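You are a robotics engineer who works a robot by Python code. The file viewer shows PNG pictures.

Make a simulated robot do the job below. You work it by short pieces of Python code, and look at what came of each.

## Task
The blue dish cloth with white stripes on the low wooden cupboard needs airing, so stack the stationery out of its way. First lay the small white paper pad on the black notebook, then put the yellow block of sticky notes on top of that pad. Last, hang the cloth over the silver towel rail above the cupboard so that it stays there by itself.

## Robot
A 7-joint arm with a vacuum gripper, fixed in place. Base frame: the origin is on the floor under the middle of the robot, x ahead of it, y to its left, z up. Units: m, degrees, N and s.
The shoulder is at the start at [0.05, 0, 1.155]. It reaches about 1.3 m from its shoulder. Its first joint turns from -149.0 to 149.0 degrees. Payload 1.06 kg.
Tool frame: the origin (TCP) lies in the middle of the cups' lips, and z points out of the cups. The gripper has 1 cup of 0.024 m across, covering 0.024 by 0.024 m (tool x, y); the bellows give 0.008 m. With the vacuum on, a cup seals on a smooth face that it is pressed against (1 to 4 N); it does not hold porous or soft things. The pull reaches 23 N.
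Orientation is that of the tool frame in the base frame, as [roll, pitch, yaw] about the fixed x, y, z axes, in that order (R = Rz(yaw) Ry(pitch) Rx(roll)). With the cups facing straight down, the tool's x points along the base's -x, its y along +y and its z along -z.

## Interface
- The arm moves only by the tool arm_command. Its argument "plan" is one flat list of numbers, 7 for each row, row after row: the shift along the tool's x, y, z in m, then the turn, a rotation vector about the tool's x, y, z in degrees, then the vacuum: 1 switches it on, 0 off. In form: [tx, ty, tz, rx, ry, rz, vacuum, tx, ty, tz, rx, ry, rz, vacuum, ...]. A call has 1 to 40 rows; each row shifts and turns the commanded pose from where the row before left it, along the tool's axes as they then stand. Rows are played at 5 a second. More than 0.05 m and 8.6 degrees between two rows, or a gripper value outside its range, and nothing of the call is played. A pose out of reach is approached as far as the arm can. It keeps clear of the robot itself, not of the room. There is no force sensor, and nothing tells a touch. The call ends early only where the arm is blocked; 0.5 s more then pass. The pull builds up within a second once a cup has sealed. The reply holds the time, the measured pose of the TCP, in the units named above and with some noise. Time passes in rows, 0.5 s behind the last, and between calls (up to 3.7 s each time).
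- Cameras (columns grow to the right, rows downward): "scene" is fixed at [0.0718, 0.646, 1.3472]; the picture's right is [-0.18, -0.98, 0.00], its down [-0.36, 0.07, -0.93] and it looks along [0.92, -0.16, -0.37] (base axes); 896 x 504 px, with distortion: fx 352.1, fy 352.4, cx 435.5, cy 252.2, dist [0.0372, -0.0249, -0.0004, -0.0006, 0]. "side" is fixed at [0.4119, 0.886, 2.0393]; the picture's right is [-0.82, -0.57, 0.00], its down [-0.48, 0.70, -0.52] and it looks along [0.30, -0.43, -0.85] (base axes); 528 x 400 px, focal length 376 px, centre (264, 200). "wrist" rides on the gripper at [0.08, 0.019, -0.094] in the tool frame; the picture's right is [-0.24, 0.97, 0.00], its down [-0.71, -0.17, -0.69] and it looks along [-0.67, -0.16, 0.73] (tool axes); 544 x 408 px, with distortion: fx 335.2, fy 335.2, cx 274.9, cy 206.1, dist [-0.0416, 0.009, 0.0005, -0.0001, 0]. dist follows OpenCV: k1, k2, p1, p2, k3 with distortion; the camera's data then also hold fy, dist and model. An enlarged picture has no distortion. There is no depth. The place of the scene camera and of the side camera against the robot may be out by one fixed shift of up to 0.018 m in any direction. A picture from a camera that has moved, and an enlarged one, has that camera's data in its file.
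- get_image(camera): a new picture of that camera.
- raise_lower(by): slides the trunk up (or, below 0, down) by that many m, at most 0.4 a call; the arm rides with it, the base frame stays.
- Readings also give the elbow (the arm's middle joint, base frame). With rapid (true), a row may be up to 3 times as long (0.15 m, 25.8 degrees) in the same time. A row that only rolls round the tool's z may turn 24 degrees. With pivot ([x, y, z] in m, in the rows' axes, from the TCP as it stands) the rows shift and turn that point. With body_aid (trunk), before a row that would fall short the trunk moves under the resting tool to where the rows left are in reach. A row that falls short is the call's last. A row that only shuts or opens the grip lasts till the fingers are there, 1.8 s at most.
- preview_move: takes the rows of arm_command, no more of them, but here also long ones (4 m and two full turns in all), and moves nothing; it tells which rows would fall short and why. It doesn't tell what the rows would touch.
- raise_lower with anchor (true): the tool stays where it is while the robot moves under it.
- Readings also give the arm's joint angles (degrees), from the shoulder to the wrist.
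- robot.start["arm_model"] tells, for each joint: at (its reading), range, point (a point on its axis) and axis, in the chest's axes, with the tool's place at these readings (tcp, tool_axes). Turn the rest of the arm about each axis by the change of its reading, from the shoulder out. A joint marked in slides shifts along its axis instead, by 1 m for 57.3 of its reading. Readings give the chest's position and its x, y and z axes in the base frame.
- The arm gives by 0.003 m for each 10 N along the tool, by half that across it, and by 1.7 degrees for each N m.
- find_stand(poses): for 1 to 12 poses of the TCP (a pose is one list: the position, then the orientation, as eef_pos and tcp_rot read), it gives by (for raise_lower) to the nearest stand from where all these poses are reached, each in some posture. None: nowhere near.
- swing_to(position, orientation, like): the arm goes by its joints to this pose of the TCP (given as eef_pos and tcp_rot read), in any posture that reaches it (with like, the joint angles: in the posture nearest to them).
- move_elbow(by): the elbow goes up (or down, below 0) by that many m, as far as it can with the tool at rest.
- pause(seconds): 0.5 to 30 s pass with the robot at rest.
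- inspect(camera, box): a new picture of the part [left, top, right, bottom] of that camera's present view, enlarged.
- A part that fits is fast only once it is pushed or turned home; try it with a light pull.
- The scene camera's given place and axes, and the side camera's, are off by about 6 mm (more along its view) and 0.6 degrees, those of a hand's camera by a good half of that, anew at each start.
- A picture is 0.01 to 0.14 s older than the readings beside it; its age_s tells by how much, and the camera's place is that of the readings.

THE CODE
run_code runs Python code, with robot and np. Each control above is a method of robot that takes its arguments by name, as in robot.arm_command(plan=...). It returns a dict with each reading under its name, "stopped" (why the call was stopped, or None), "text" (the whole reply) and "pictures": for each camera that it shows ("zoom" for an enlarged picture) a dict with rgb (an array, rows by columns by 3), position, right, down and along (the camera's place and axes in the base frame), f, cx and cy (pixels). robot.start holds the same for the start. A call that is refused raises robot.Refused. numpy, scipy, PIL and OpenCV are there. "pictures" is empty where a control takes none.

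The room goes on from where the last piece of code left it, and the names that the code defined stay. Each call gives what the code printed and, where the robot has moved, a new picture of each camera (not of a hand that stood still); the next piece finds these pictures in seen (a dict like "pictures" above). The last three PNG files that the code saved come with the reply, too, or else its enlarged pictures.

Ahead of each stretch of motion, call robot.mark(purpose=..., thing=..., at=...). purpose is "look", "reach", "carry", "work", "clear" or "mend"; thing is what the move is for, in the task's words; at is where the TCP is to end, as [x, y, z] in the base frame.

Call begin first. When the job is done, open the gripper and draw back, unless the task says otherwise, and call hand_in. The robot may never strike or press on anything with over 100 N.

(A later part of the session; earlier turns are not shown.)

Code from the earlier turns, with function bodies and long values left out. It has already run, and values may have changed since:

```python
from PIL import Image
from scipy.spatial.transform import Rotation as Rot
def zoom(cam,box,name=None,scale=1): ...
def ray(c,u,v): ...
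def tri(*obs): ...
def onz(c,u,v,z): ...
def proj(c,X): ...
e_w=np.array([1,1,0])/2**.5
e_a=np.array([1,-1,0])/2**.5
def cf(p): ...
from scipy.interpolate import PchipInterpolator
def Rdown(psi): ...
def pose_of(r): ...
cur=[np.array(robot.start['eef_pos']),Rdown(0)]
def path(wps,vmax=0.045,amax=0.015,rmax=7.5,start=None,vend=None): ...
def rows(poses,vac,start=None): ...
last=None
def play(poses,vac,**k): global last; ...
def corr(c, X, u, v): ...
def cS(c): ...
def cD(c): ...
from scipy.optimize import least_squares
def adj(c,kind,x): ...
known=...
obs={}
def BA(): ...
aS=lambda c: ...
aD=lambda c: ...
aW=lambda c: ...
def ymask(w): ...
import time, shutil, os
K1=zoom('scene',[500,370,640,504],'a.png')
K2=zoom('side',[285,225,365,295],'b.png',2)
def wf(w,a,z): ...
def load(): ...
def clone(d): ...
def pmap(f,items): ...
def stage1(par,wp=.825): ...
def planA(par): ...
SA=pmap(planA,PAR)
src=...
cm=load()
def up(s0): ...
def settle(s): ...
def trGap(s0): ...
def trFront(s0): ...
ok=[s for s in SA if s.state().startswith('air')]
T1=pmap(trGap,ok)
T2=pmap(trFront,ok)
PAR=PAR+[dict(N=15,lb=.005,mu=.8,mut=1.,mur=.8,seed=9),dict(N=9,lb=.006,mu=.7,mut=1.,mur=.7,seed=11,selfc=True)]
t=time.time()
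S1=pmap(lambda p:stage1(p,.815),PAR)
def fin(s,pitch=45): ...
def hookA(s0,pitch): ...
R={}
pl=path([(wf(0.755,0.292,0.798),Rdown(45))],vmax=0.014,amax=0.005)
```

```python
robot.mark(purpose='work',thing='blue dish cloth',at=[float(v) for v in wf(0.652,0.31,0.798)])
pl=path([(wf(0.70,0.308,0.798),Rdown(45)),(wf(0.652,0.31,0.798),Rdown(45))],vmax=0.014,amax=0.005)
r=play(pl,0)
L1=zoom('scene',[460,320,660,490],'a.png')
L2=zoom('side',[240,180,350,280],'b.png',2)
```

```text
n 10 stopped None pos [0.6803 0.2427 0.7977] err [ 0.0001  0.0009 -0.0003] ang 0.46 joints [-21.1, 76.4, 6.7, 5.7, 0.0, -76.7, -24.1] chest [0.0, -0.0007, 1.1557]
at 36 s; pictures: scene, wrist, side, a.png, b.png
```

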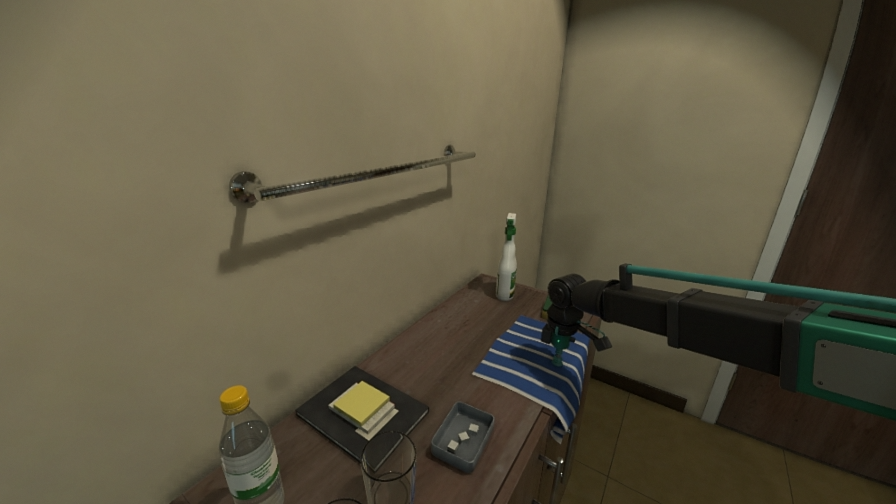

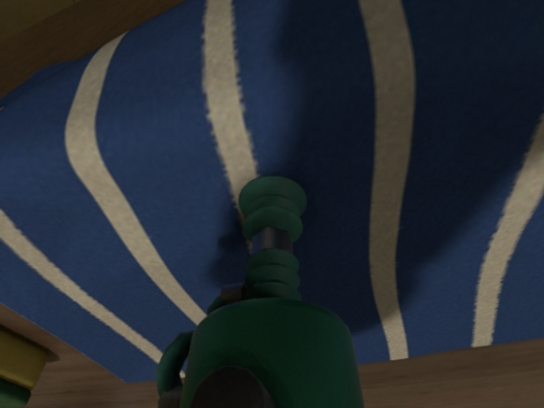

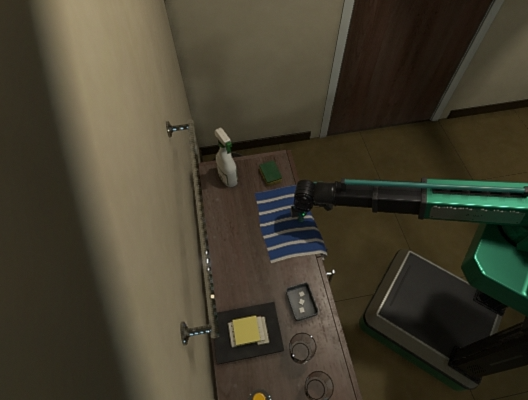

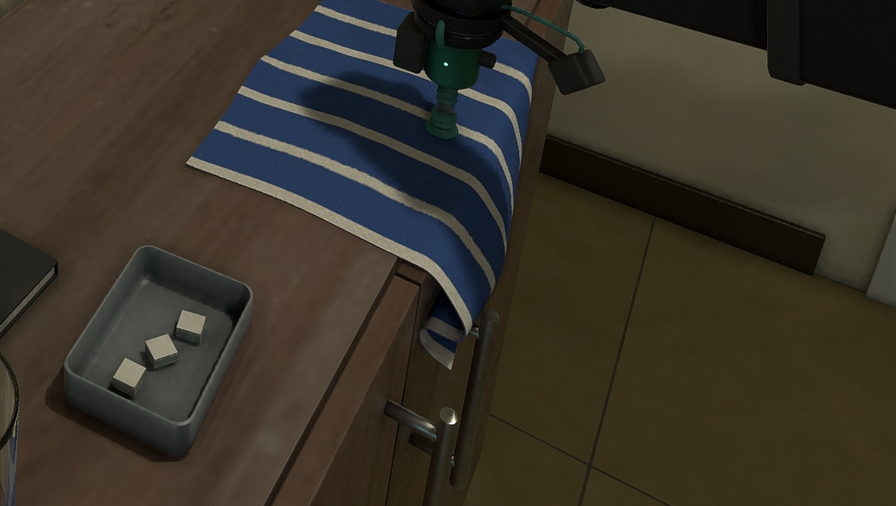

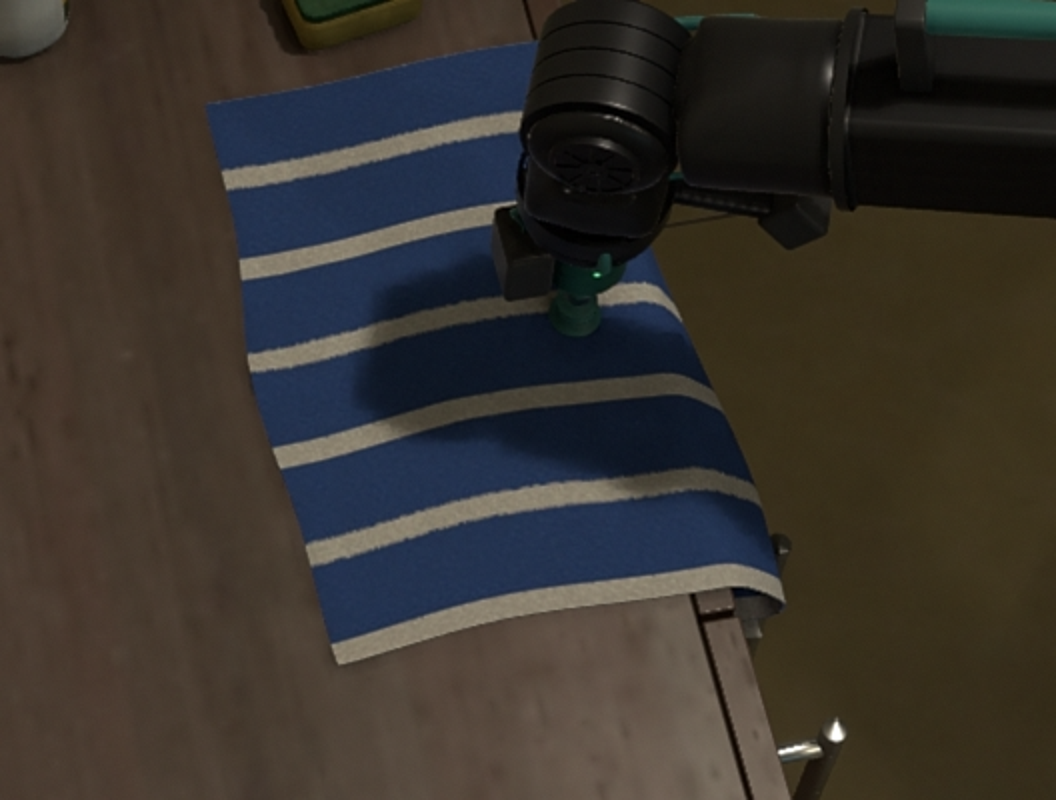

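```python
M0=zoom('scene',[530,370,615,455],'a.png')
robot.mark(purpose='clear',thing='blue dish cloth',at=[float(v) for v in wf(0.652,0.31,0.81)])
pl=path([(wf(0.652,0.31,0.81),Rdown(45))],vmax=0.006,amax=0.003)
r=play(pl,0)
L3=zoom('scene',[460,320,660,490],'b.png')
L4=zoom('side',[240,180,350,280],'c.png',2)
```

```text
n 4 stopped None pos [0.6806 0.2426 0.8102] err [0.0004 0.0008 0.0002] ang 0.46 joints [-21.1, 77.4, 6.6, 5.6, 0.0, -77.6, -24.1] chest [0.0001, -0.0006, 1.1557]
at 37 s; pictures: scene, wrist, side, a.png, b.png, c.png
```

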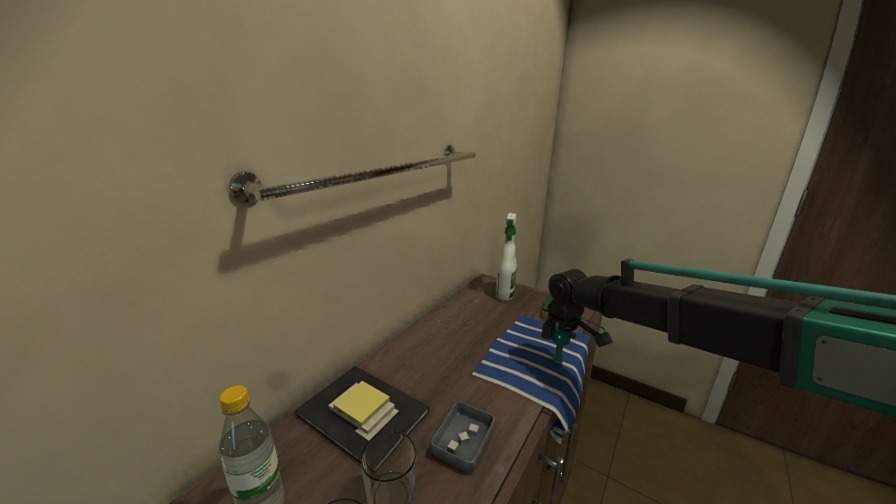

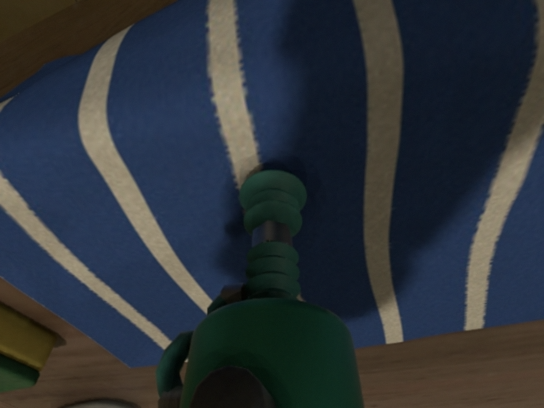

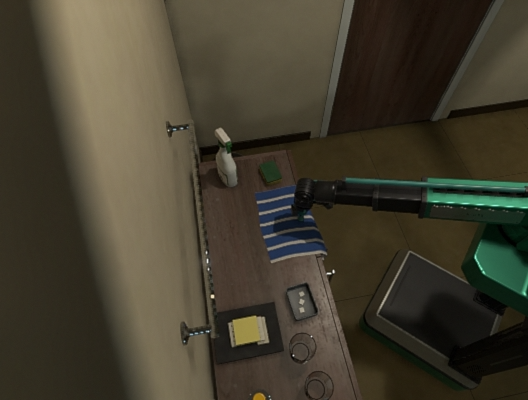

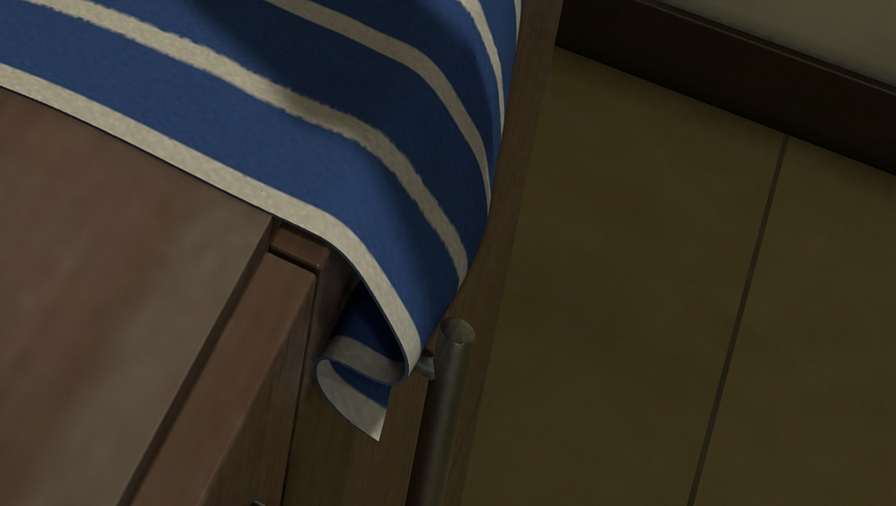

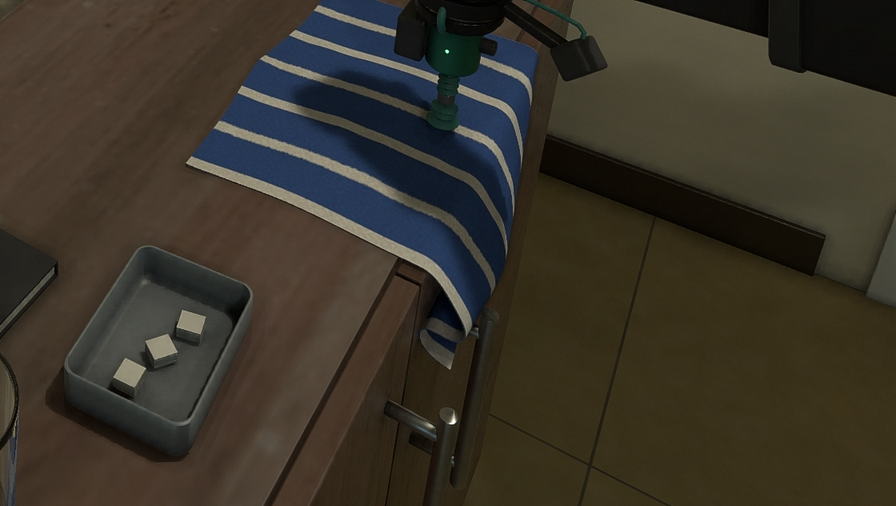

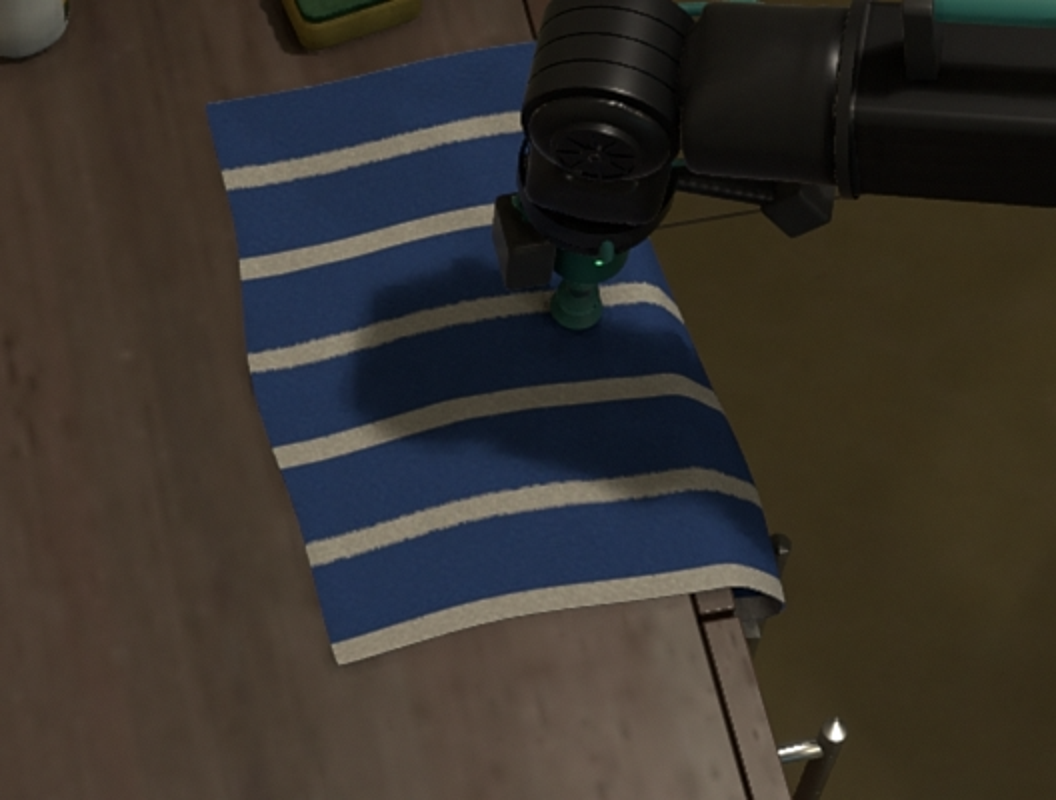

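```python
AM=robot.start['arm_model']
def FK(q,chest=np.array([0.0002,-0.0007,1.1557])):
    p=np.array(AM['tcp']);Rm=np.array(AM['tool_axes']).T
    for i in range(6,-1,-1):
        d=np.radians(q[i]-AM['at'][i]);ax=np.array(AM['axis'][i]);ax=ax/np.linalg.norm(ax)
        if AM['slides'][i]:p=p+ax*d
        else:
            Q=Rot.from_rotvec(ax*d).as_matrix();c=np.array(AM['point'][i]);p=c+Q@(p-c);Rm=Q@Rm
    return p+chest,Rm
def IK(p,Rm,q0,chest=np.array([0.0002,-0.0007,1.1557])):
    ex=lambda v:[v[0],v[1],v[2]*.54,v[2]*.46,v[3],v[4],v[5]]
    v0=np.array([q0[0],q0[1],q0[2]+q0[3],q0[4],q0[5],q0[6]])
    def f(v):
        a,b=FK(ex(v),chest);return np.r_[(a-p)*5,Rot.from_matrix(b.T@Rm).as_rotvec(),(v-v0)*2e-5]
    return np.array(ex(least_squares(f,v0).x))
def Rt(pitch,yaw=0,roll=90):
    # yaw: toward +a; roll: 0 camera on top, 90 camera on the +a side, 180 below
    p,y=np.radians([pitch,yaw]);h=np.cos(y)*e_w+np.sin(y)*e_a;sd=-np.sin(y)*e_w+np.cos(y)*e_a
    z=np.cos(p)*h+np.sin(p)*np.array([0,0,1.]);upv=-np.sin(p)*h+np.cos(p)*np.array([0,0,1.])
    x=np.cos(np.radians(roll))*upv+np.sin(np.radians(roll))*sd
    return np.array([x,np.cross(z,x),z]).T
def joints(pl,q=None,show=True):
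    q=np.array(last['joint angles']) if q is None else q;out=[]
    for p,Rm in pl:
        q=IK(p,Rm,q,np.array(last['chest position']));out.append(q)
        if show:print(np.round(cf(p),3),np.round(q,0))
    return out
q0=np.array(last['joint angles']);print(FK(q0)[0],last['eef_pos'])
qT=IK(wf(.555,.31,.665),Rt(0),[-10,45,5,5,45,50,-130]);print(qT)
qT2=IK(wf(.555,.31,.665),Rt(0),[-10,45,5,5,-45,50,130]);print(qT2)
for pose in [(wf(.75,.3,1.0),Rt(45)),(wf(1.035,.22,1.5),Rt(30)),(wf(.92,.22,1.24),Rt(-20))]:
    print(IK(*pose,qT))
```

```text
[0.6805 0.2425 0.8116] [0.6806, 0.2426, 0.8102]
[ -5.0411  41.       5.2709   4.49   -47.9929  59.812  -60.8261]
[ -5.0411  41.       5.2709   4.49   -47.993   59.8121 299.1738]
[-20.4727  65.3199   6.8049   5.7968 -17.8601  73.1862 -66.7915]
[-32.5444 106.1928  12.6291  10.7582 -37.4042  17.9147 -47.6581]
[ -30.341   101.6664    8.1242    6.9206   24.6307  -34.8002 -115.7461]
at 37 s; pictures: none, as the robot has not moved
```

```python
def viaq(pos,wq):
    out=[];v=np.array([q0[0],q0[1],q0[2]+q0[3]]);qs=[]
    for p,w in zip(pos,wq):
        ex=lambda v:[v[0],v[1],v[2]*.54,v[2]*.46,*w]
        v=least_squares(lambda v:FK(ex(v))[0]-p,v).x;out.append((p,FK(ex(v))[1]));qs.append(ex(v))
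    return out,np.array(qs)
n=22;u=np.arange(1,n+1)/n;us=u*0.6+0.4*(u*u*(3-2*u))
tipf=PchipInterpolator([0,.12,.35,.6,.82,1],[cf(cur[0]),[.64,.31,.83],[.595,.32,.828],[.55,.335,.775],[.548,.32,.70],[.56,.31,.668]])
pos=[wf(*tipf(x)) for x in us]
qT=IK(pos[-1],Rt(0),qT)
j5=PchipInterpolator([0,.62,1],[0,0,qT[4]])(us);j6=q0[5]+(qT[5]-q0[5])*us;j7=PchipInterpolator([0,.62,1],[q0[6],-85,qT[6]])(us)
pl,qs=viaq(pos,np.c_[j5,j6,j7]);pl[-1]=(pos[-1],Rt(0))
rw=np.array(rows(pl,0)).reshape(-1,7)
for (p,Rm),q,r_ in zip(pl,qs,rw):print(np.round(cf(p),3),np.round(cf(p+Rm@[.09,.02,-.1]),3),np.round(q),round(np.linalg.norm(r_[:3]),3),round(np.linalg.norm(r_[3:6]),1))
try:print(robot.preview_move(plan=rows(pl,0))['text'])
except Exception as e:print(e)
```

```text
[0.65  0.31  0.817] [0.552 0.297 0.911] [-21.  77.   6.   5.   0. -74. -30.] 0.007 7.0
[0.647 0.31  0.824] [0.541 0.303 0.91 ] [-21.  78.   5.   5.   0. -69. -36.] 0.008 7.8
[0.642 0.31  0.829] [0.531 0.311 0.907] [-21.  77.   5.   4.   0. -64. -43.] 0.007 8.1
[0.637 0.31  0.83 ] [0.521 0.318 0.901] [-21.  77.   4.   4.   0. -58. -49.] 0.006 8.1
[0.629 0.311 0.83 ] [0.51  0.326 0.894] [-20.  75.   4.   3.   0. -52. -56.] 0.008 7.9
[0.619 0.314 0.829] [0.498 0.334 0.888] [-20.  74.   3.   3.   0. -45. -62.] 0.01 7.7
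[0.608 0.316 0.829] [0.485 0.34  0.882] [-19.  72.   2.   2.   0. -38. -68.] 0.011 7.3
[0.597 0.319 0.828] [0.473 0.346 0.876] [-18.  71.   2.   2.   0. -31. -73.] 0.011 6.9
[0.586 0.323 0.825] [0.461 0.351 0.869] [-18.  68.   1.   1.   0. -24. -77.] 0.012 6.3
[0.574 0.327 0.816] [0.447 0.355 0.855] [-17.  65.   1.   1.   0. -17. -80.] 0.016 5.3
[0.562 0.331 0.803] [0.433 0.358 0.838] [-16.  62.   1.   1.   0.  -9. -83.] 0.018 4.6
[0.553 0.334 0.788] [0.423 0.36  0.818] [-15.  59.   1.   1.   0.  -2. -84.] 0.018 4.3
[0.55  0.335 0.773] [0.418 0.36  0.796] [-15.  56.   1.   1.   0.   6. -85.] 0.015 4.3
[0.549 0.333 0.755] [0.417 0.358 0.772] [-15.  53.   1.   1.  -1.  13. -85.] 0.018 4.2
[0.549 0.329 0.735] [0.416 0.358 0.747] [-15.  49.   2.   2.  -4.  20. -83.] 0.02 4.5
[0.548 0.324 0.717] [0.417 0.359 0.724] [-14.  47.   2.   2.  -9.  27. -81.] 0.019 5.0
[0.548 0.321 0.702] [0.419 0.364 0.705] [-13.  44.   3.   2. -16.  33. -79.] 0.015 5.4
[0.549 0.318 0.692] [0.423 0.37  0.69 ] [-12.  43.   3.   3. -23.  40. -75.] 0.011 5.6
[0.551 0.315 0.683] [0.43  0.378 0.677] [-10.  42.   4.   3. -30.  45. -72.] 0.009 5.7
[0.554 0.313 0.677] [0.439 0.386 0.665] [ -8.  41.   4.   4. -36.  51. -68.] 0.008 5.6
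[0.557 0.312 0.672] [0.45  0.394 0.656] [ -7.  41.   5.   4. -43.  55. -64.] 0.006 5.3
[0.56  0.31  0.668] [0.46  0.4   0.648] [ -5.  41.   5.   4. -48.  59. -61.] 0.005 4.9
every row is in reach
at 37 s; pictures: scene, wrist, side
```

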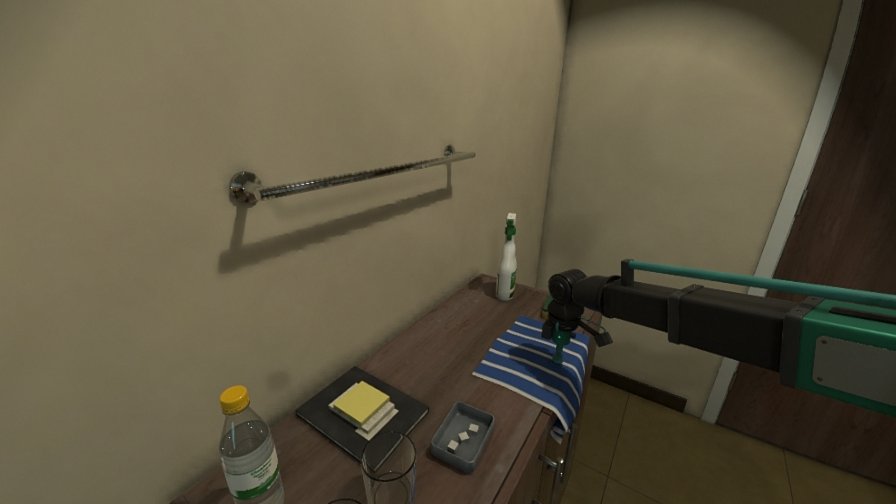

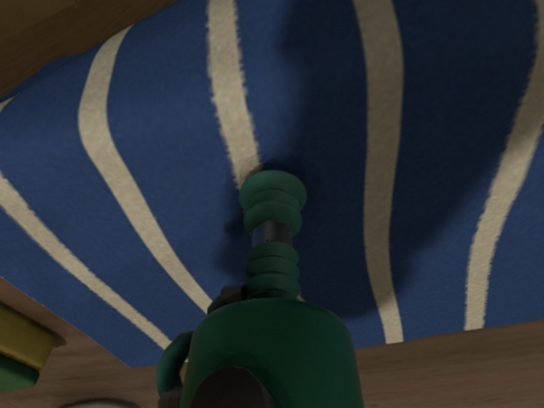

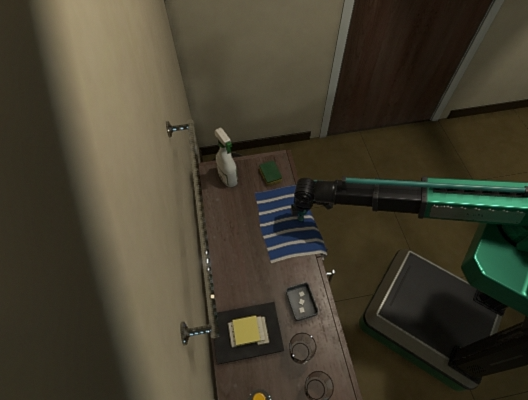

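```python
robot.mark(purpose='reach',thing='blue dish cloth',at=[float(v) for v in wf(0.56,0.31,0.668)])
r=play(pl,0)
Wa=robot.get_image(camera='wrist')['pictures']['wrist']
Image.fromarray(np.rot90(Wa['rgb'],-1)).resize((816,1088),Image.BICUBIC).point(lambda v:min(255,int(v*2))).save('a.png')
L5=zoom('scene',[520,330,700,490],'b.png')
```

```text
n 22 stopped None pos [0.6157 0.1766 0.6687] err [ 0.0005 -0.0002  0.0007] ang 0.17 joints [-5.4, 41.5, 5.4, 4.4, -47.9, 59.2, -60.4] chest [0.0001, -0.0006, 1.1557]
at 42 s; pictures: scene, wrist, side, a.png, b.png
```

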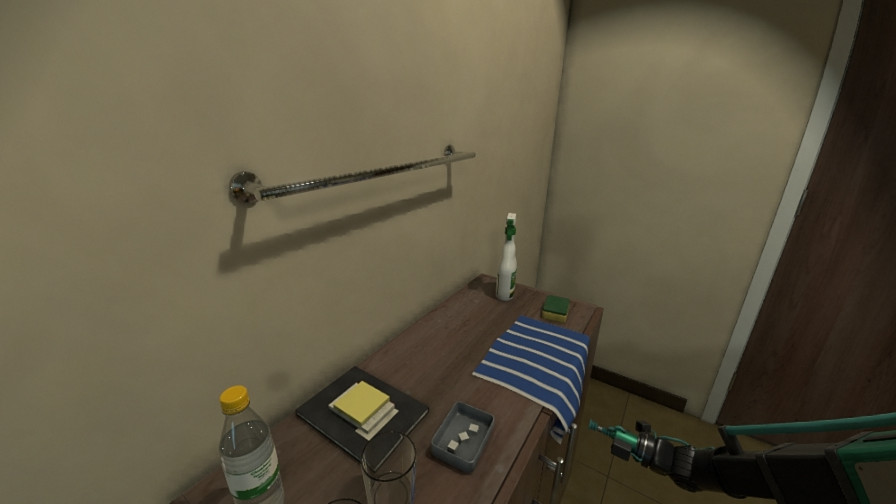

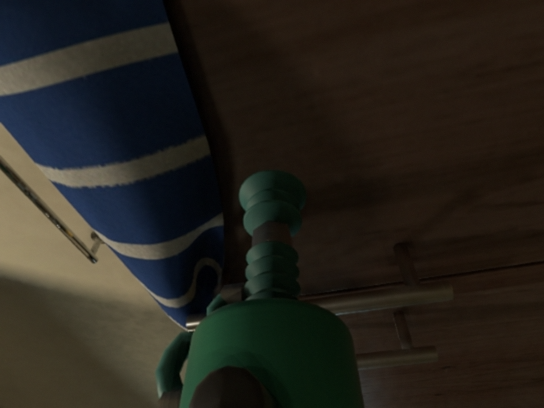

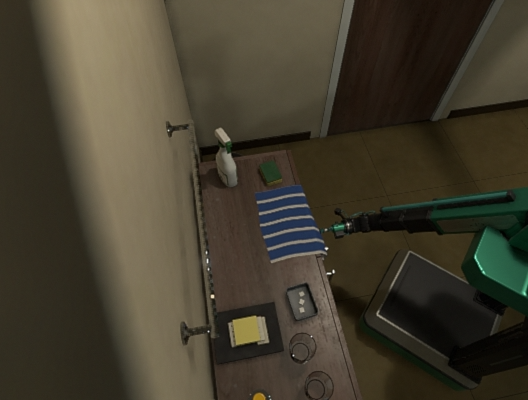

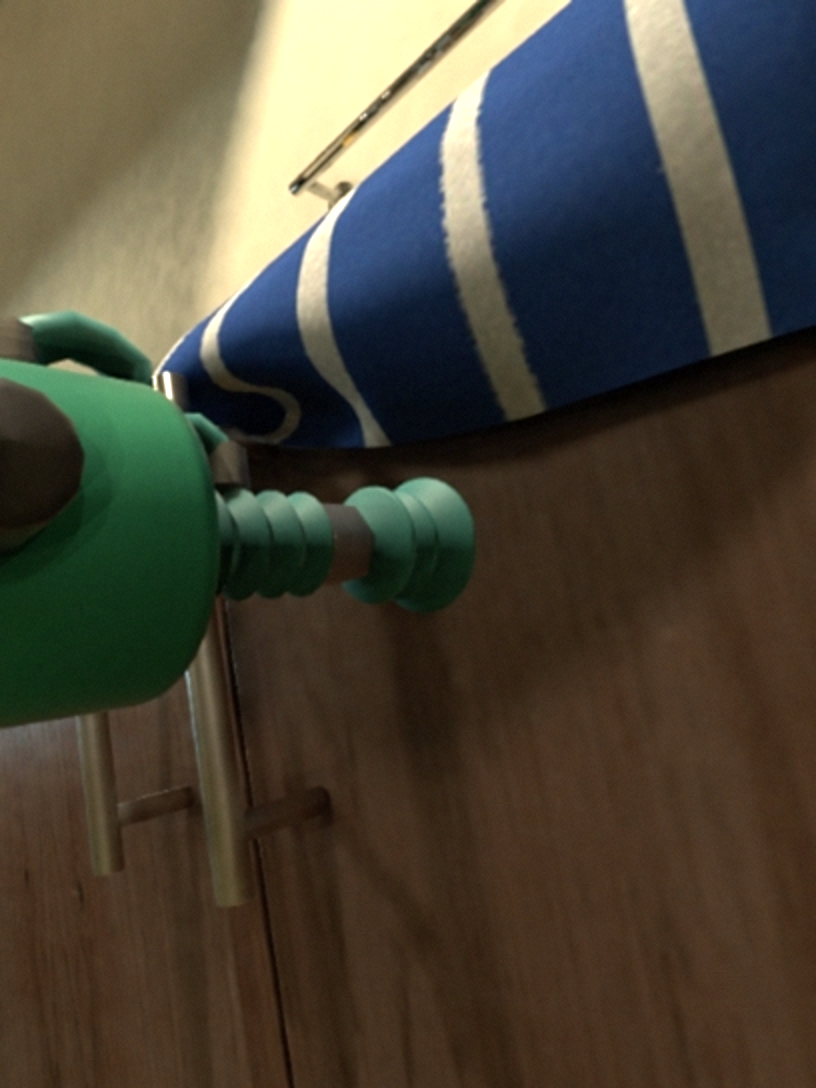

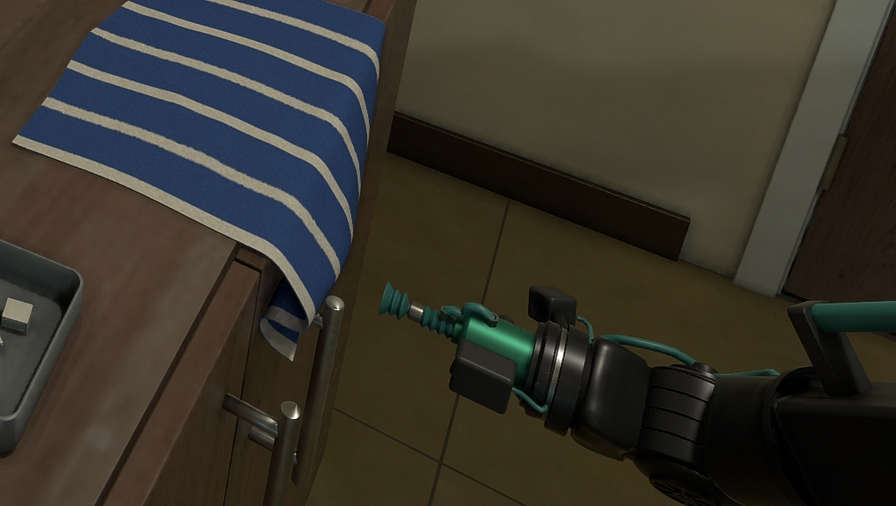

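```python
Pa,Ra=pose_of(last)
zz=robot.inspect(camera='wrist',box=[100,0,372,204])['pictures']['zoom'];Wz=zz
Image.fromarray(zz['rgb']).resize((1088,816),Image.BICUBIC).point(lambda v:min(255,int(v*3))).save('a.png')
zz2=robot.inspect(camera='wrist',box=[300,220,500,370])['pictures']['zoom']
Image.fromarray(zz2['rgb']).resize((1088,816),Image.BICUBIC).point(lambda v:min(255,int(v*3))).save('b.png')
def onw(c,u,v,w):
    p,d=ray(c,u,v);return cf(p+d*(w-p@e_w)/(d@e_w))
for u,v in [(168,22),(177,53),(205,135),(211,155),(222,213)]:print([onw(aW(Wa),u,v,w) for w in (.617,.607)])
print('cup',proj(aS(L5),Pa),proj(aW(Wa),Pa))
L6=zoom('scene',[520,400,620,504],'c.png')
```

```text
[array([0.617 , 0.3642, 0.698 ]), array([0.607 , 0.3659, 0.6945])]
[array([0.617 , 0.352 , 0.6997]), array([0.607 , 0.3545, 0.696 ])]
[array([0.617 , 0.3113, 0.7031]), array([0.607 , 0.3166, 0.6993])]
[array([0.617 , 0.2991, 0.7046]), array([0.607 , 0.3052, 0.7007])]
[array([0.617 , 0.257 , 0.7138]), array([0.607 , 0.2659, 0.7092])]
cup [385.8347 297.1232] [268.8658 199.3738]
at 42 s; pictures: a.png, b.png, c.png
```

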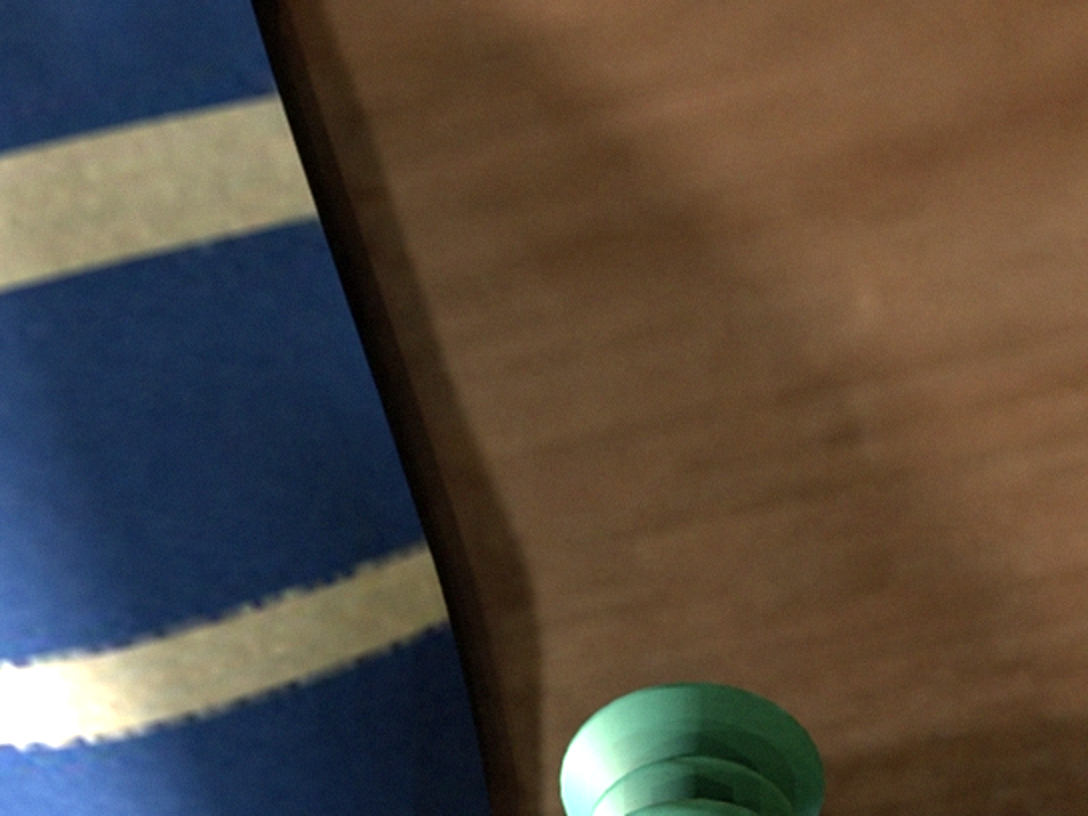

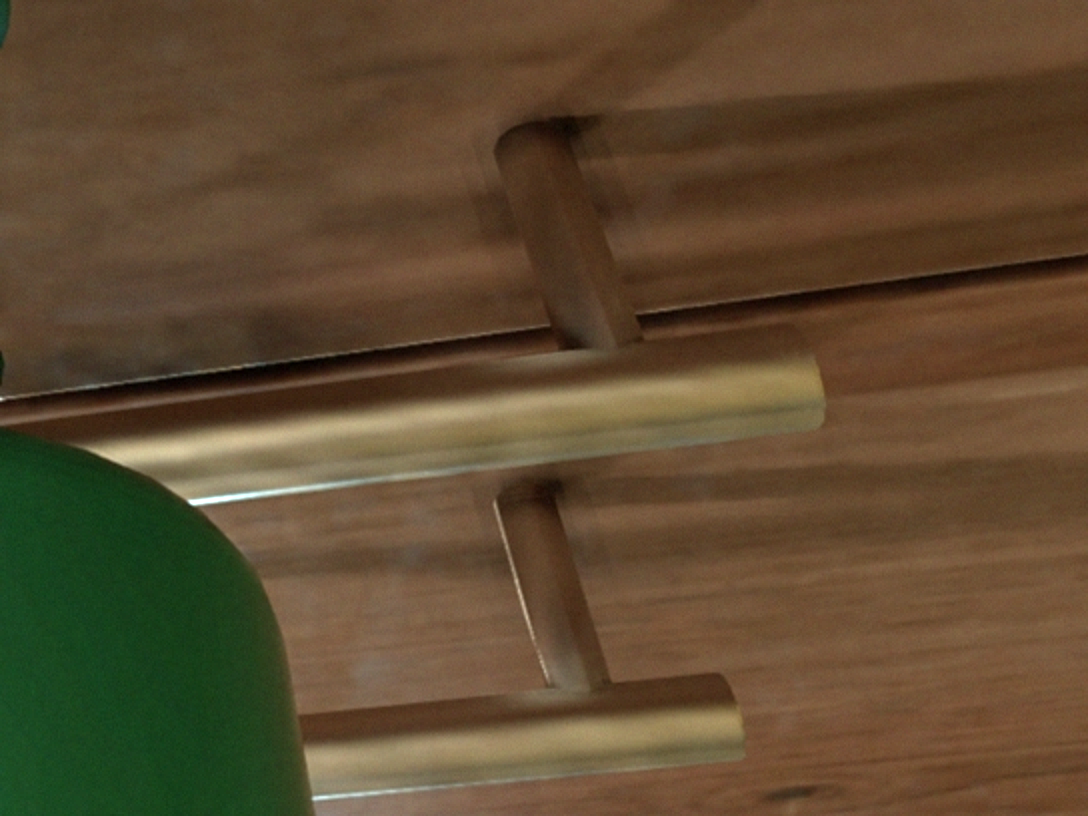

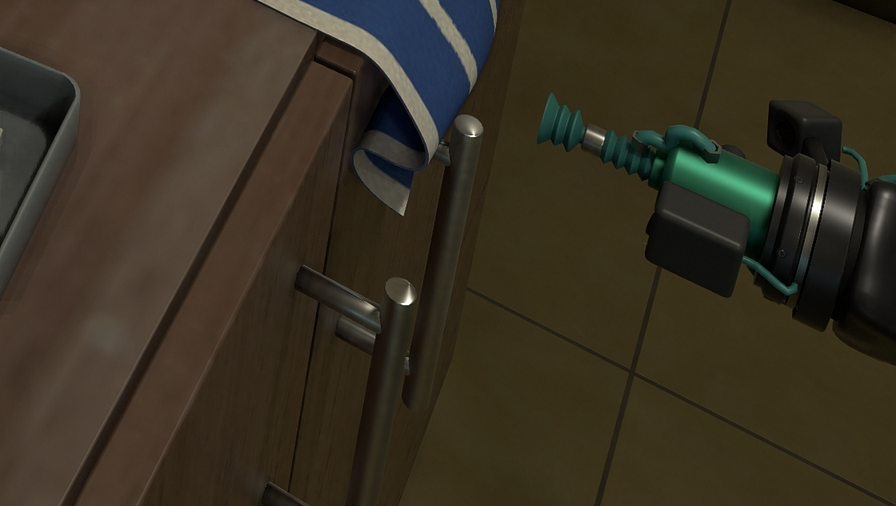

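```python
known+= [(L6,'S',545,118,Pa),(Wa,'W',272.6,194,Pa)]
obs['post']=[(L6,'S',342,331),(zz2,'W',535/2,143/2)]
obs['post2']=[(L6,'S',268,494),(zz2,'W',528/2,497/2)]
obs['hbot']=[(L6,'S',415,400),(zz2,'W',812/2,375/2)]
obs['htop']=[(K1,'S',463,211),(K2,'D',544/2,264/2)]
obs['dcorner']=[(L6,'S',353,77),(L2,'D',738/2,617/2)]
xc,PT,sol=BA()
for n in('post','post2','hbot','htop','dcorner','railn','railf','n1','cl2'):print(n,cf(PT[n]))
print(xc)
src2=r'''
class Sim2(Sim):
    # one contact per triangle and convex piece, found on a dense grid
    def prep(s):
        m=7;s.Bc=np.array([(i,j,m-i-j) for i in range(m+1) for j in range(m+1-i)])/m
        s.nt=len(s.T);s.fa={};s.rad=.002;s.k=0
    def pieces(s):
        out=[]
        for R,s0,s1 in CYL:
            def f(P,R=R,s0=s0,s1=s1):
                q=P-s.p;t=-(q@s.u);rv=q+t[:,None]*s.u;r=np.sqrt((rv*rv).sum(1))+1e-9
                d,nr,ns=box2(r,t,R-.001,s0+.001,s1-.001);return d-.001,nr[:,None]*rv/r[:,None]-ns[:,None]*s.u
            out.append((f,s.mut,1))
        def cap(A,B,R):
            A=np.array(A);v=np.array(B)-A
            def f(P):
                q=P-A;q=q-np.clip(q@v/(v@v),0,1)[:,None]*v;l=np.sqrt((q*q).sum(1))+1e-9;return l-R,q/l[:,None]
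            return f
        if s.cam: out+=[(cap(*c),s.mut,1) for c in caps(s.p,s.u,s.roll)]
        else: out+=[(None,0,0)]*3
        out+=[(cap((.982,-.155,1.2435),(.982,.458,1.2435),.008),s.mur,0),(cap((.579,.196,.75),(.579,.196,.6),.006),s.mur,0),(cap((.579,.196,.733),(.617,.196,.733),.005),s.mur,0),(cap((.621,-.3,.797),(.621,.7,.797),.004),s.mu,0)]
        return out
    def refresh(s,pv,uv):
        XT=s.X[s.T];C=XT.mean(1);tr=[];ba=[];nn=[];dd=[];mu=[];mv=[];key=[]
        for k,(f,m,t) in enumerate(s.pieces()):
            if f is None:continue
            ix=np.nonzero(f(C)[0]<s.h*.8+.004)[0]
            if not len(ix):continue
            P=np.einsum('bk,tkd->tbd',s.Bc,XT[ix]);d,n=f(P.reshape(-1,3));d=d.reshape(len(ix),-1);j=d.argmin(1);i=np.arange(len(ix));dm=d[i,j];g=dm<.005
            if s.pin is not None and t: g&=np.linalg.norm(s.uv[s.T[ix]].mean(1)-s.U[s.pin],axis=1)>.025
            if not g.any():continue
            i=i[g];j=j[g];n=n.reshape(len(ix),-1,3)[i,j];Pp=P[i,j]
            tr.append(ix[g]);ba.append(s.Bc[j]);nn.append(n);dd.append(Pp-n*dm[g][:,None]);mu.append(np.full(len(i),m));mv.append((pv+((Pp-s.p)@s.u)[:,None]*uv)*t);key.append(k*s.nt+ix[g])
        n_=s.N**2
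        w,a,z=s.X.T
        d,nw,nz=box2(np.abs(w-.825),z,.204,0.0,.797);d=d-.004;n=np.c_[nw*np.sign(w-.825),0*d,nz]
        S=[];
        if tr:
            tr=np.concatenate(tr);ba=np.vstack(ba);M=np.zeros((len(tr),n_));M[np.arange(len(tr))[:,None],s.T[tr]]=ba;S.append(M)
        I=np.eye(n_)
        for k,(d,n) in enumerate(((d,n),(1.05-w,np.tile([-1.,0,0],(n_,1))),(z,np.tile([0,0,1.],(n_,1))))):
            g=np.nonzero(d<.006)[0];S.append(I[g]);nn.append(n[g]);dd.append(s.X[g]-n[g]*d[g][:,None]);mu.append(np.full(len(g),s.mu));mv.append(np.zeros((len(g),3)));key.append(12*s.nt+k*n_+g)
        if hasattr(s,'key'): s.FT[:]=0;s.FT[s.key]=s.cft
        else: s.FT=np.zeros((12*s.nt+3*n_,3))
        s.M=np.vstack(S);s.cn=np.vstack(nn);s.cp=np.vstack(dd);s.cmu=np.concatenate(mu);s.cv=np.vstack(mv);s.key=np.concatenate(key);s.cft=s.FT[s.key]
    def step(s,p,u):
        dt=s.dt;vp=(p-s.p)/dt;vu=(u-s.u)/dt;s.p=p;s.u=u
        if s.k%8==0:
            s.refresh(vp,vu)
            if s.selfc and s.k%16==0:
                from scipy.spatial import cKDTree
                P=s.Ss@s.X;pr=cKDTree(P).query_pairs(.009,output_type='ndarray');pr=pr[np.linalg.norm(s.U[pr[:,0]]-s.U[pr[:,1]],axis=1)>.025];s.pr=pr
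                s.Sp=s.Ss[pr[:,0]]-s.Ss[pr[:,1]];s.SpT=s.Sp.T.tocsr()
        s.k+=1
        e=s.D@s.X;l=np.sqrt((e*e).sum(1));e/=l[:,None];f=s.ke*(l-s.L)+150*((s.D@s.V)*e).sum(1)
        F=-(s.DT@(f[:,None]*e))-s.Q@(s.X+.01*s.V)-4*s.V;F[:,2]-=9.81
        if len(s.key):
            s.cp+=s.cv*dt;n=s.cn;v=s.M@s.V-s.cv;vn=(v*n).sum(1);pen=np.clip(s.rad-((s.M@s.X-s.cp)*n).sum(1),0,.004);kc=1.5e5
            f=np.maximum(pen*kc*(1-np.clip(vn*10,-.6,1)),0);vt=v-vn[:,None]*n;lim=s.cmu*f
            ft=s.cft-vt*(kc*.5*dt);ft-=(ft*n).sum(1)[:,None]*n;ft*=np.minimum(1,lim/(np.sqrt((ft*ft).sum(1))+1e-12))[:,None];s.cft=ft
            f2=ft-vt*100;f2*=np.minimum(1,lim/(np.sqrt((f2*f2).sum(1))+1e-12))[:,None];F+=s.M.T@(f[:,None]*n+f2)
        if s.selfc and len(s.pr):
            q=s.Sp@s.X;l=np.sqrt((q*q).sum(1))+1e-9;q/=l[:,None];fn=np.maximum(.007-l,0)*3e3;v=s.Sp@s.V;vn=(v*q).sum(1);vt=v-vn[:,None]*q;fn*=1-np.clip(vn*5,-.5,.9)
            F+=s.SpT@(fn[:,None]*(q-.5*vt/(np.sqrt((vt*vt).sum(1))+.1)[:,None]))
        if s.pin is not None:
            r=s.S[s.pin];F+=np.outer(r,4e5*(s.pinpos()-r@s.X)-200*(r@s.V-vp))
        s.V+=dt*F;s.X+=dt*s.V
'''
open('clothmodel.py','a').write(src2);cm=load()
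def clone(d):
    s=cm.Sim2.__new__(cm.Sim2);s.__dict__.update(d if isinstance(d,dict) else d.__dict__)
    for k in('X','V','FT','cft','p','u'):setattr(s,k,getattr(s,k).copy())
    s.snaps=list(s.snaps);s.k=0;return s
def stage1(par):
    par=dict(par);ke=par.pop('ke',6e5);s=cm.Sim2(**par);s.ke=ke;s.prep();s.X[:,0]-=.06;s.X[:,1]+=.04;s.move(s.p,T=.1,snap=False)
    s.jump((.755,.31,.8035),(0,0,-1));s.setpin((0,0,1));s.move((.652,.31,.8035),v=.1,snap=False);s.pin=None;s.move((.652,.31,.83),T=.6);return s
PAR=[dict(N=11,lb=.008,mu=.6,mut=1.,mur=.6,seed=1),dict(N=13,lb=.012,mu=.8,mut=1.,mur=.8,seed=3,selfc=True),dict(N=9,lb=.012,mu=.8,mut=1.,mur=.8,seed=5,selfc=True),dict(N=13,lb=.016,mu=.5,mut=.8,mur=.4,seed=7,ke=1e5),dict(N=11,lb=.012,mu=.6,mut=.9,mur=.5,seed=9,selfc=True,ke=1e5),dict(N=11,lb=.018,mu=.6,mut=.6,mur=.6,seed=2,selfc=True),dict(N=15,lb=.008,mu=.8,mut=1.,mur=.8,seed=11,ke=2e5),dict(N=11,lb=.005,mu=.7,mut=1.,mur=.7,seed=13,selfc=True,ke=1e5)]
t=time.time();S1=pmap(stage1,PAR);print(time.time()-t)
R[0]=pmap(lambda s:hookA(s,0),S1);print(time.time()-t,[s.state()[-8:] for s in R[0]])
cm.sheet(R[0][:4],'a.png',size=170);cm.sheet(R[0][4:],'b.png',size=170)
```

```text
post [0.6151 0.197  0.606 ]
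post2 [0.616  0.1052 0.6064]
hbot [0.579  0.1979 0.5863]
htop [0.579  0.1959 0.7553]
dcorner [0.6176 0.1472 0.8009]
railn [ 0.982  -0.1543  1.2438]
railf [0.9809 0.4582 1.2434]
n1 [0.8148 0.0173 0.814 ]
cl2 [0.6543 0.122  0.8023]
[-0.0014  0.0016  0.0002 -0.0024  0.003   0.0005 -0.0007 -0.0017  0.0016
 -0.0018 -0.0071 -0.0023  0.0013 -0.0011  0.0002 -0.0006 -0.0057 -0.0032
 -0.0069 -0.0001  0.0053]
8.476747989654541
30.87382197380066 ['low0.874', 'table', 'table', 'table', 'low0.864', 'low0.893', 'table', 'low0.919']
at 42 s; pictures: a.png, b.png
```

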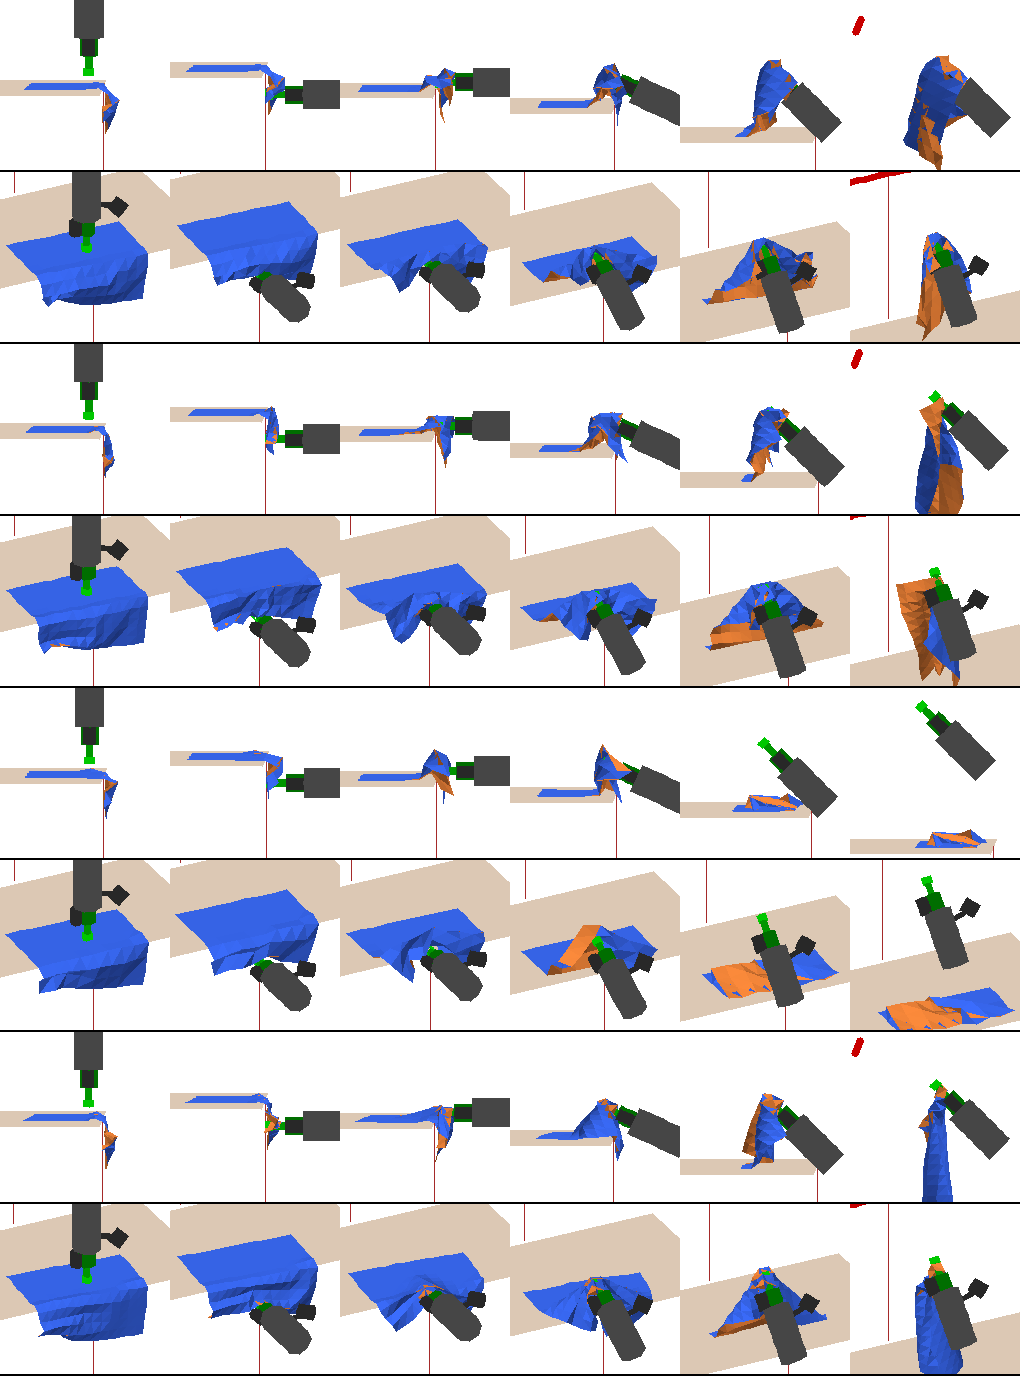

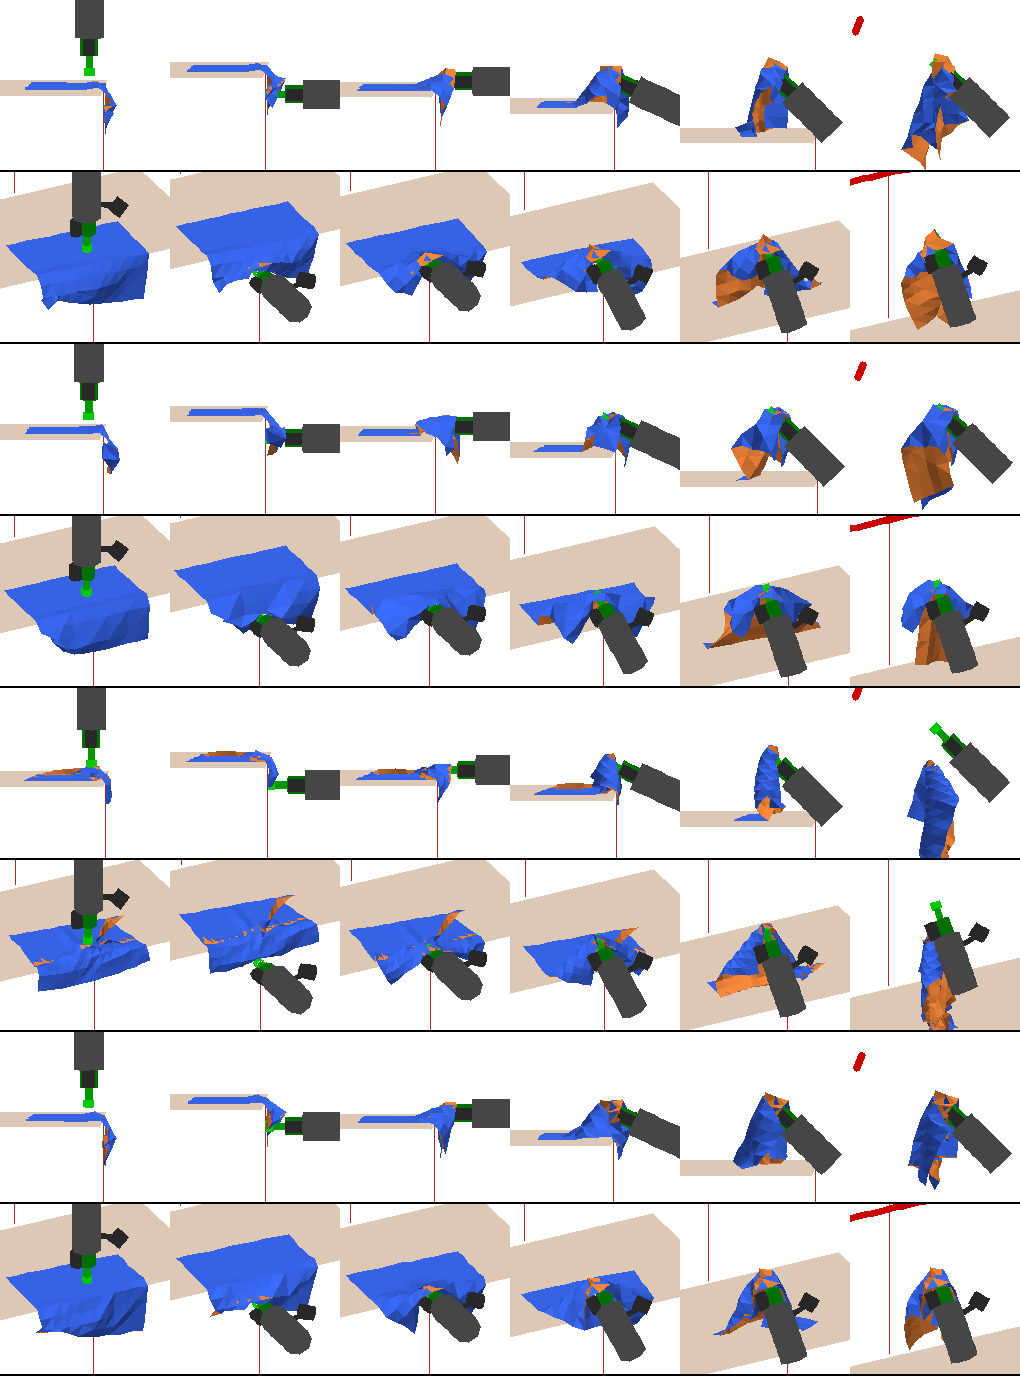

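```python
def tag(s):
    st=s.state();return st if len(st)<6 else 'L%.2f'%(s.p[2]-s.X[:,2].min())
def fin2(s):
    s.move((.8,.29,1.18),v=.18);s.move(s.p,T=1.0,snap=False);return s
def hookC(s0,zp=.775):
    s=clone(s0);s.cam=True
    s.jump((.57,.31,zp),cm.U(0));s.move((.6125,.31,zp),T=.5,snap=False);s.setpin((-1,0,0))
    s.move((.6125,.31,.68),v=.12);s.move((.6125,.31,.58),v=.12);s.move((.606,.31,.58),cm.U(35),T=.6);s.pin=None;s.move((.53,.31,.65),v=.15);s.move((.55,.31,1.08),v=.25,snap=False);return fin2(s)
def hookA2(s0,p0=0,p1=70,more=0,zin=.845,win=.70):
    s=clone(s0);s.cam=True
    if more:
        s.jump((.57,.31,.76),cm.U(0));s.move((.6125,.31,.76),T=.4,snap=False);s.setpin((-1,0,0));s.move((.6125,.31,.76-more),T=.5,snap=False);s.pin=None;s.move((.57,.31,.76-more),T=.4,snap=False)
    w=.617-.012*abs(np.sin(np.radians(p0)))-.001
    s.jump((w,.31,s.X[:,2].min()-.02),cm.U(p0));s.move((w,.31,.80),v=.1)
    if p1>30:
        s.move((.61,.31,.86),cm.U(p1),v=.1);s.move((.66,.31,.96),v=.1);s.move((.72,.31,1.05),cm.U(min(p1,60)),v=.12)
    else:
        s.move((w,.31,zin),v=.1,snap=False);s.move((win,.31,zin),v=.1);s.move((win+.02,.31,.93),cm.U(35),v=.1);s.move((.76,.31,1.03),cm.U(50),v=.12)
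    return fin2(s)
t=time.time()
for nm,f in dict(C=hookC,steep=lambda s:hookA2(s,0,70),push=lambda s:hookA2(s,0,0),more=lambda s:hookA2(s,0,70,.04)).items():
    R[nm]=pmap(f,S1);print(nm,round(time.time()-t),[tag(s) for s in R[nm]])
cm.sheet(R['C'],'a.png',views=((1,.5,-.6),),size=170);cm.sheet(R['steep'],'b.png',views=((1,.5,-.6),),size=170)
```

```text
C 54 ['L0.27', 'L0.25', 'table', 'L0.22', 'L0.24', 'L0.17', 'L0.20', 'L0.19']
steep 93 ['L0.27', 'L0.28', 'L0.25', 'L0.25', 'L0.25', 'L0.24', 'table', 'L0.25']
push 132 ['table', 'L0.33', 'L0.28', 'L0.24', 'L0.25', 'L0.25', 'table', 'L0.24']
more 190 ['L0.27', 'L0.24', 'table', 'L0.22', 'L0.29', 'L0.19', 'table', 'L0.24']
at 42 s; pictures: a.png, b.png
```

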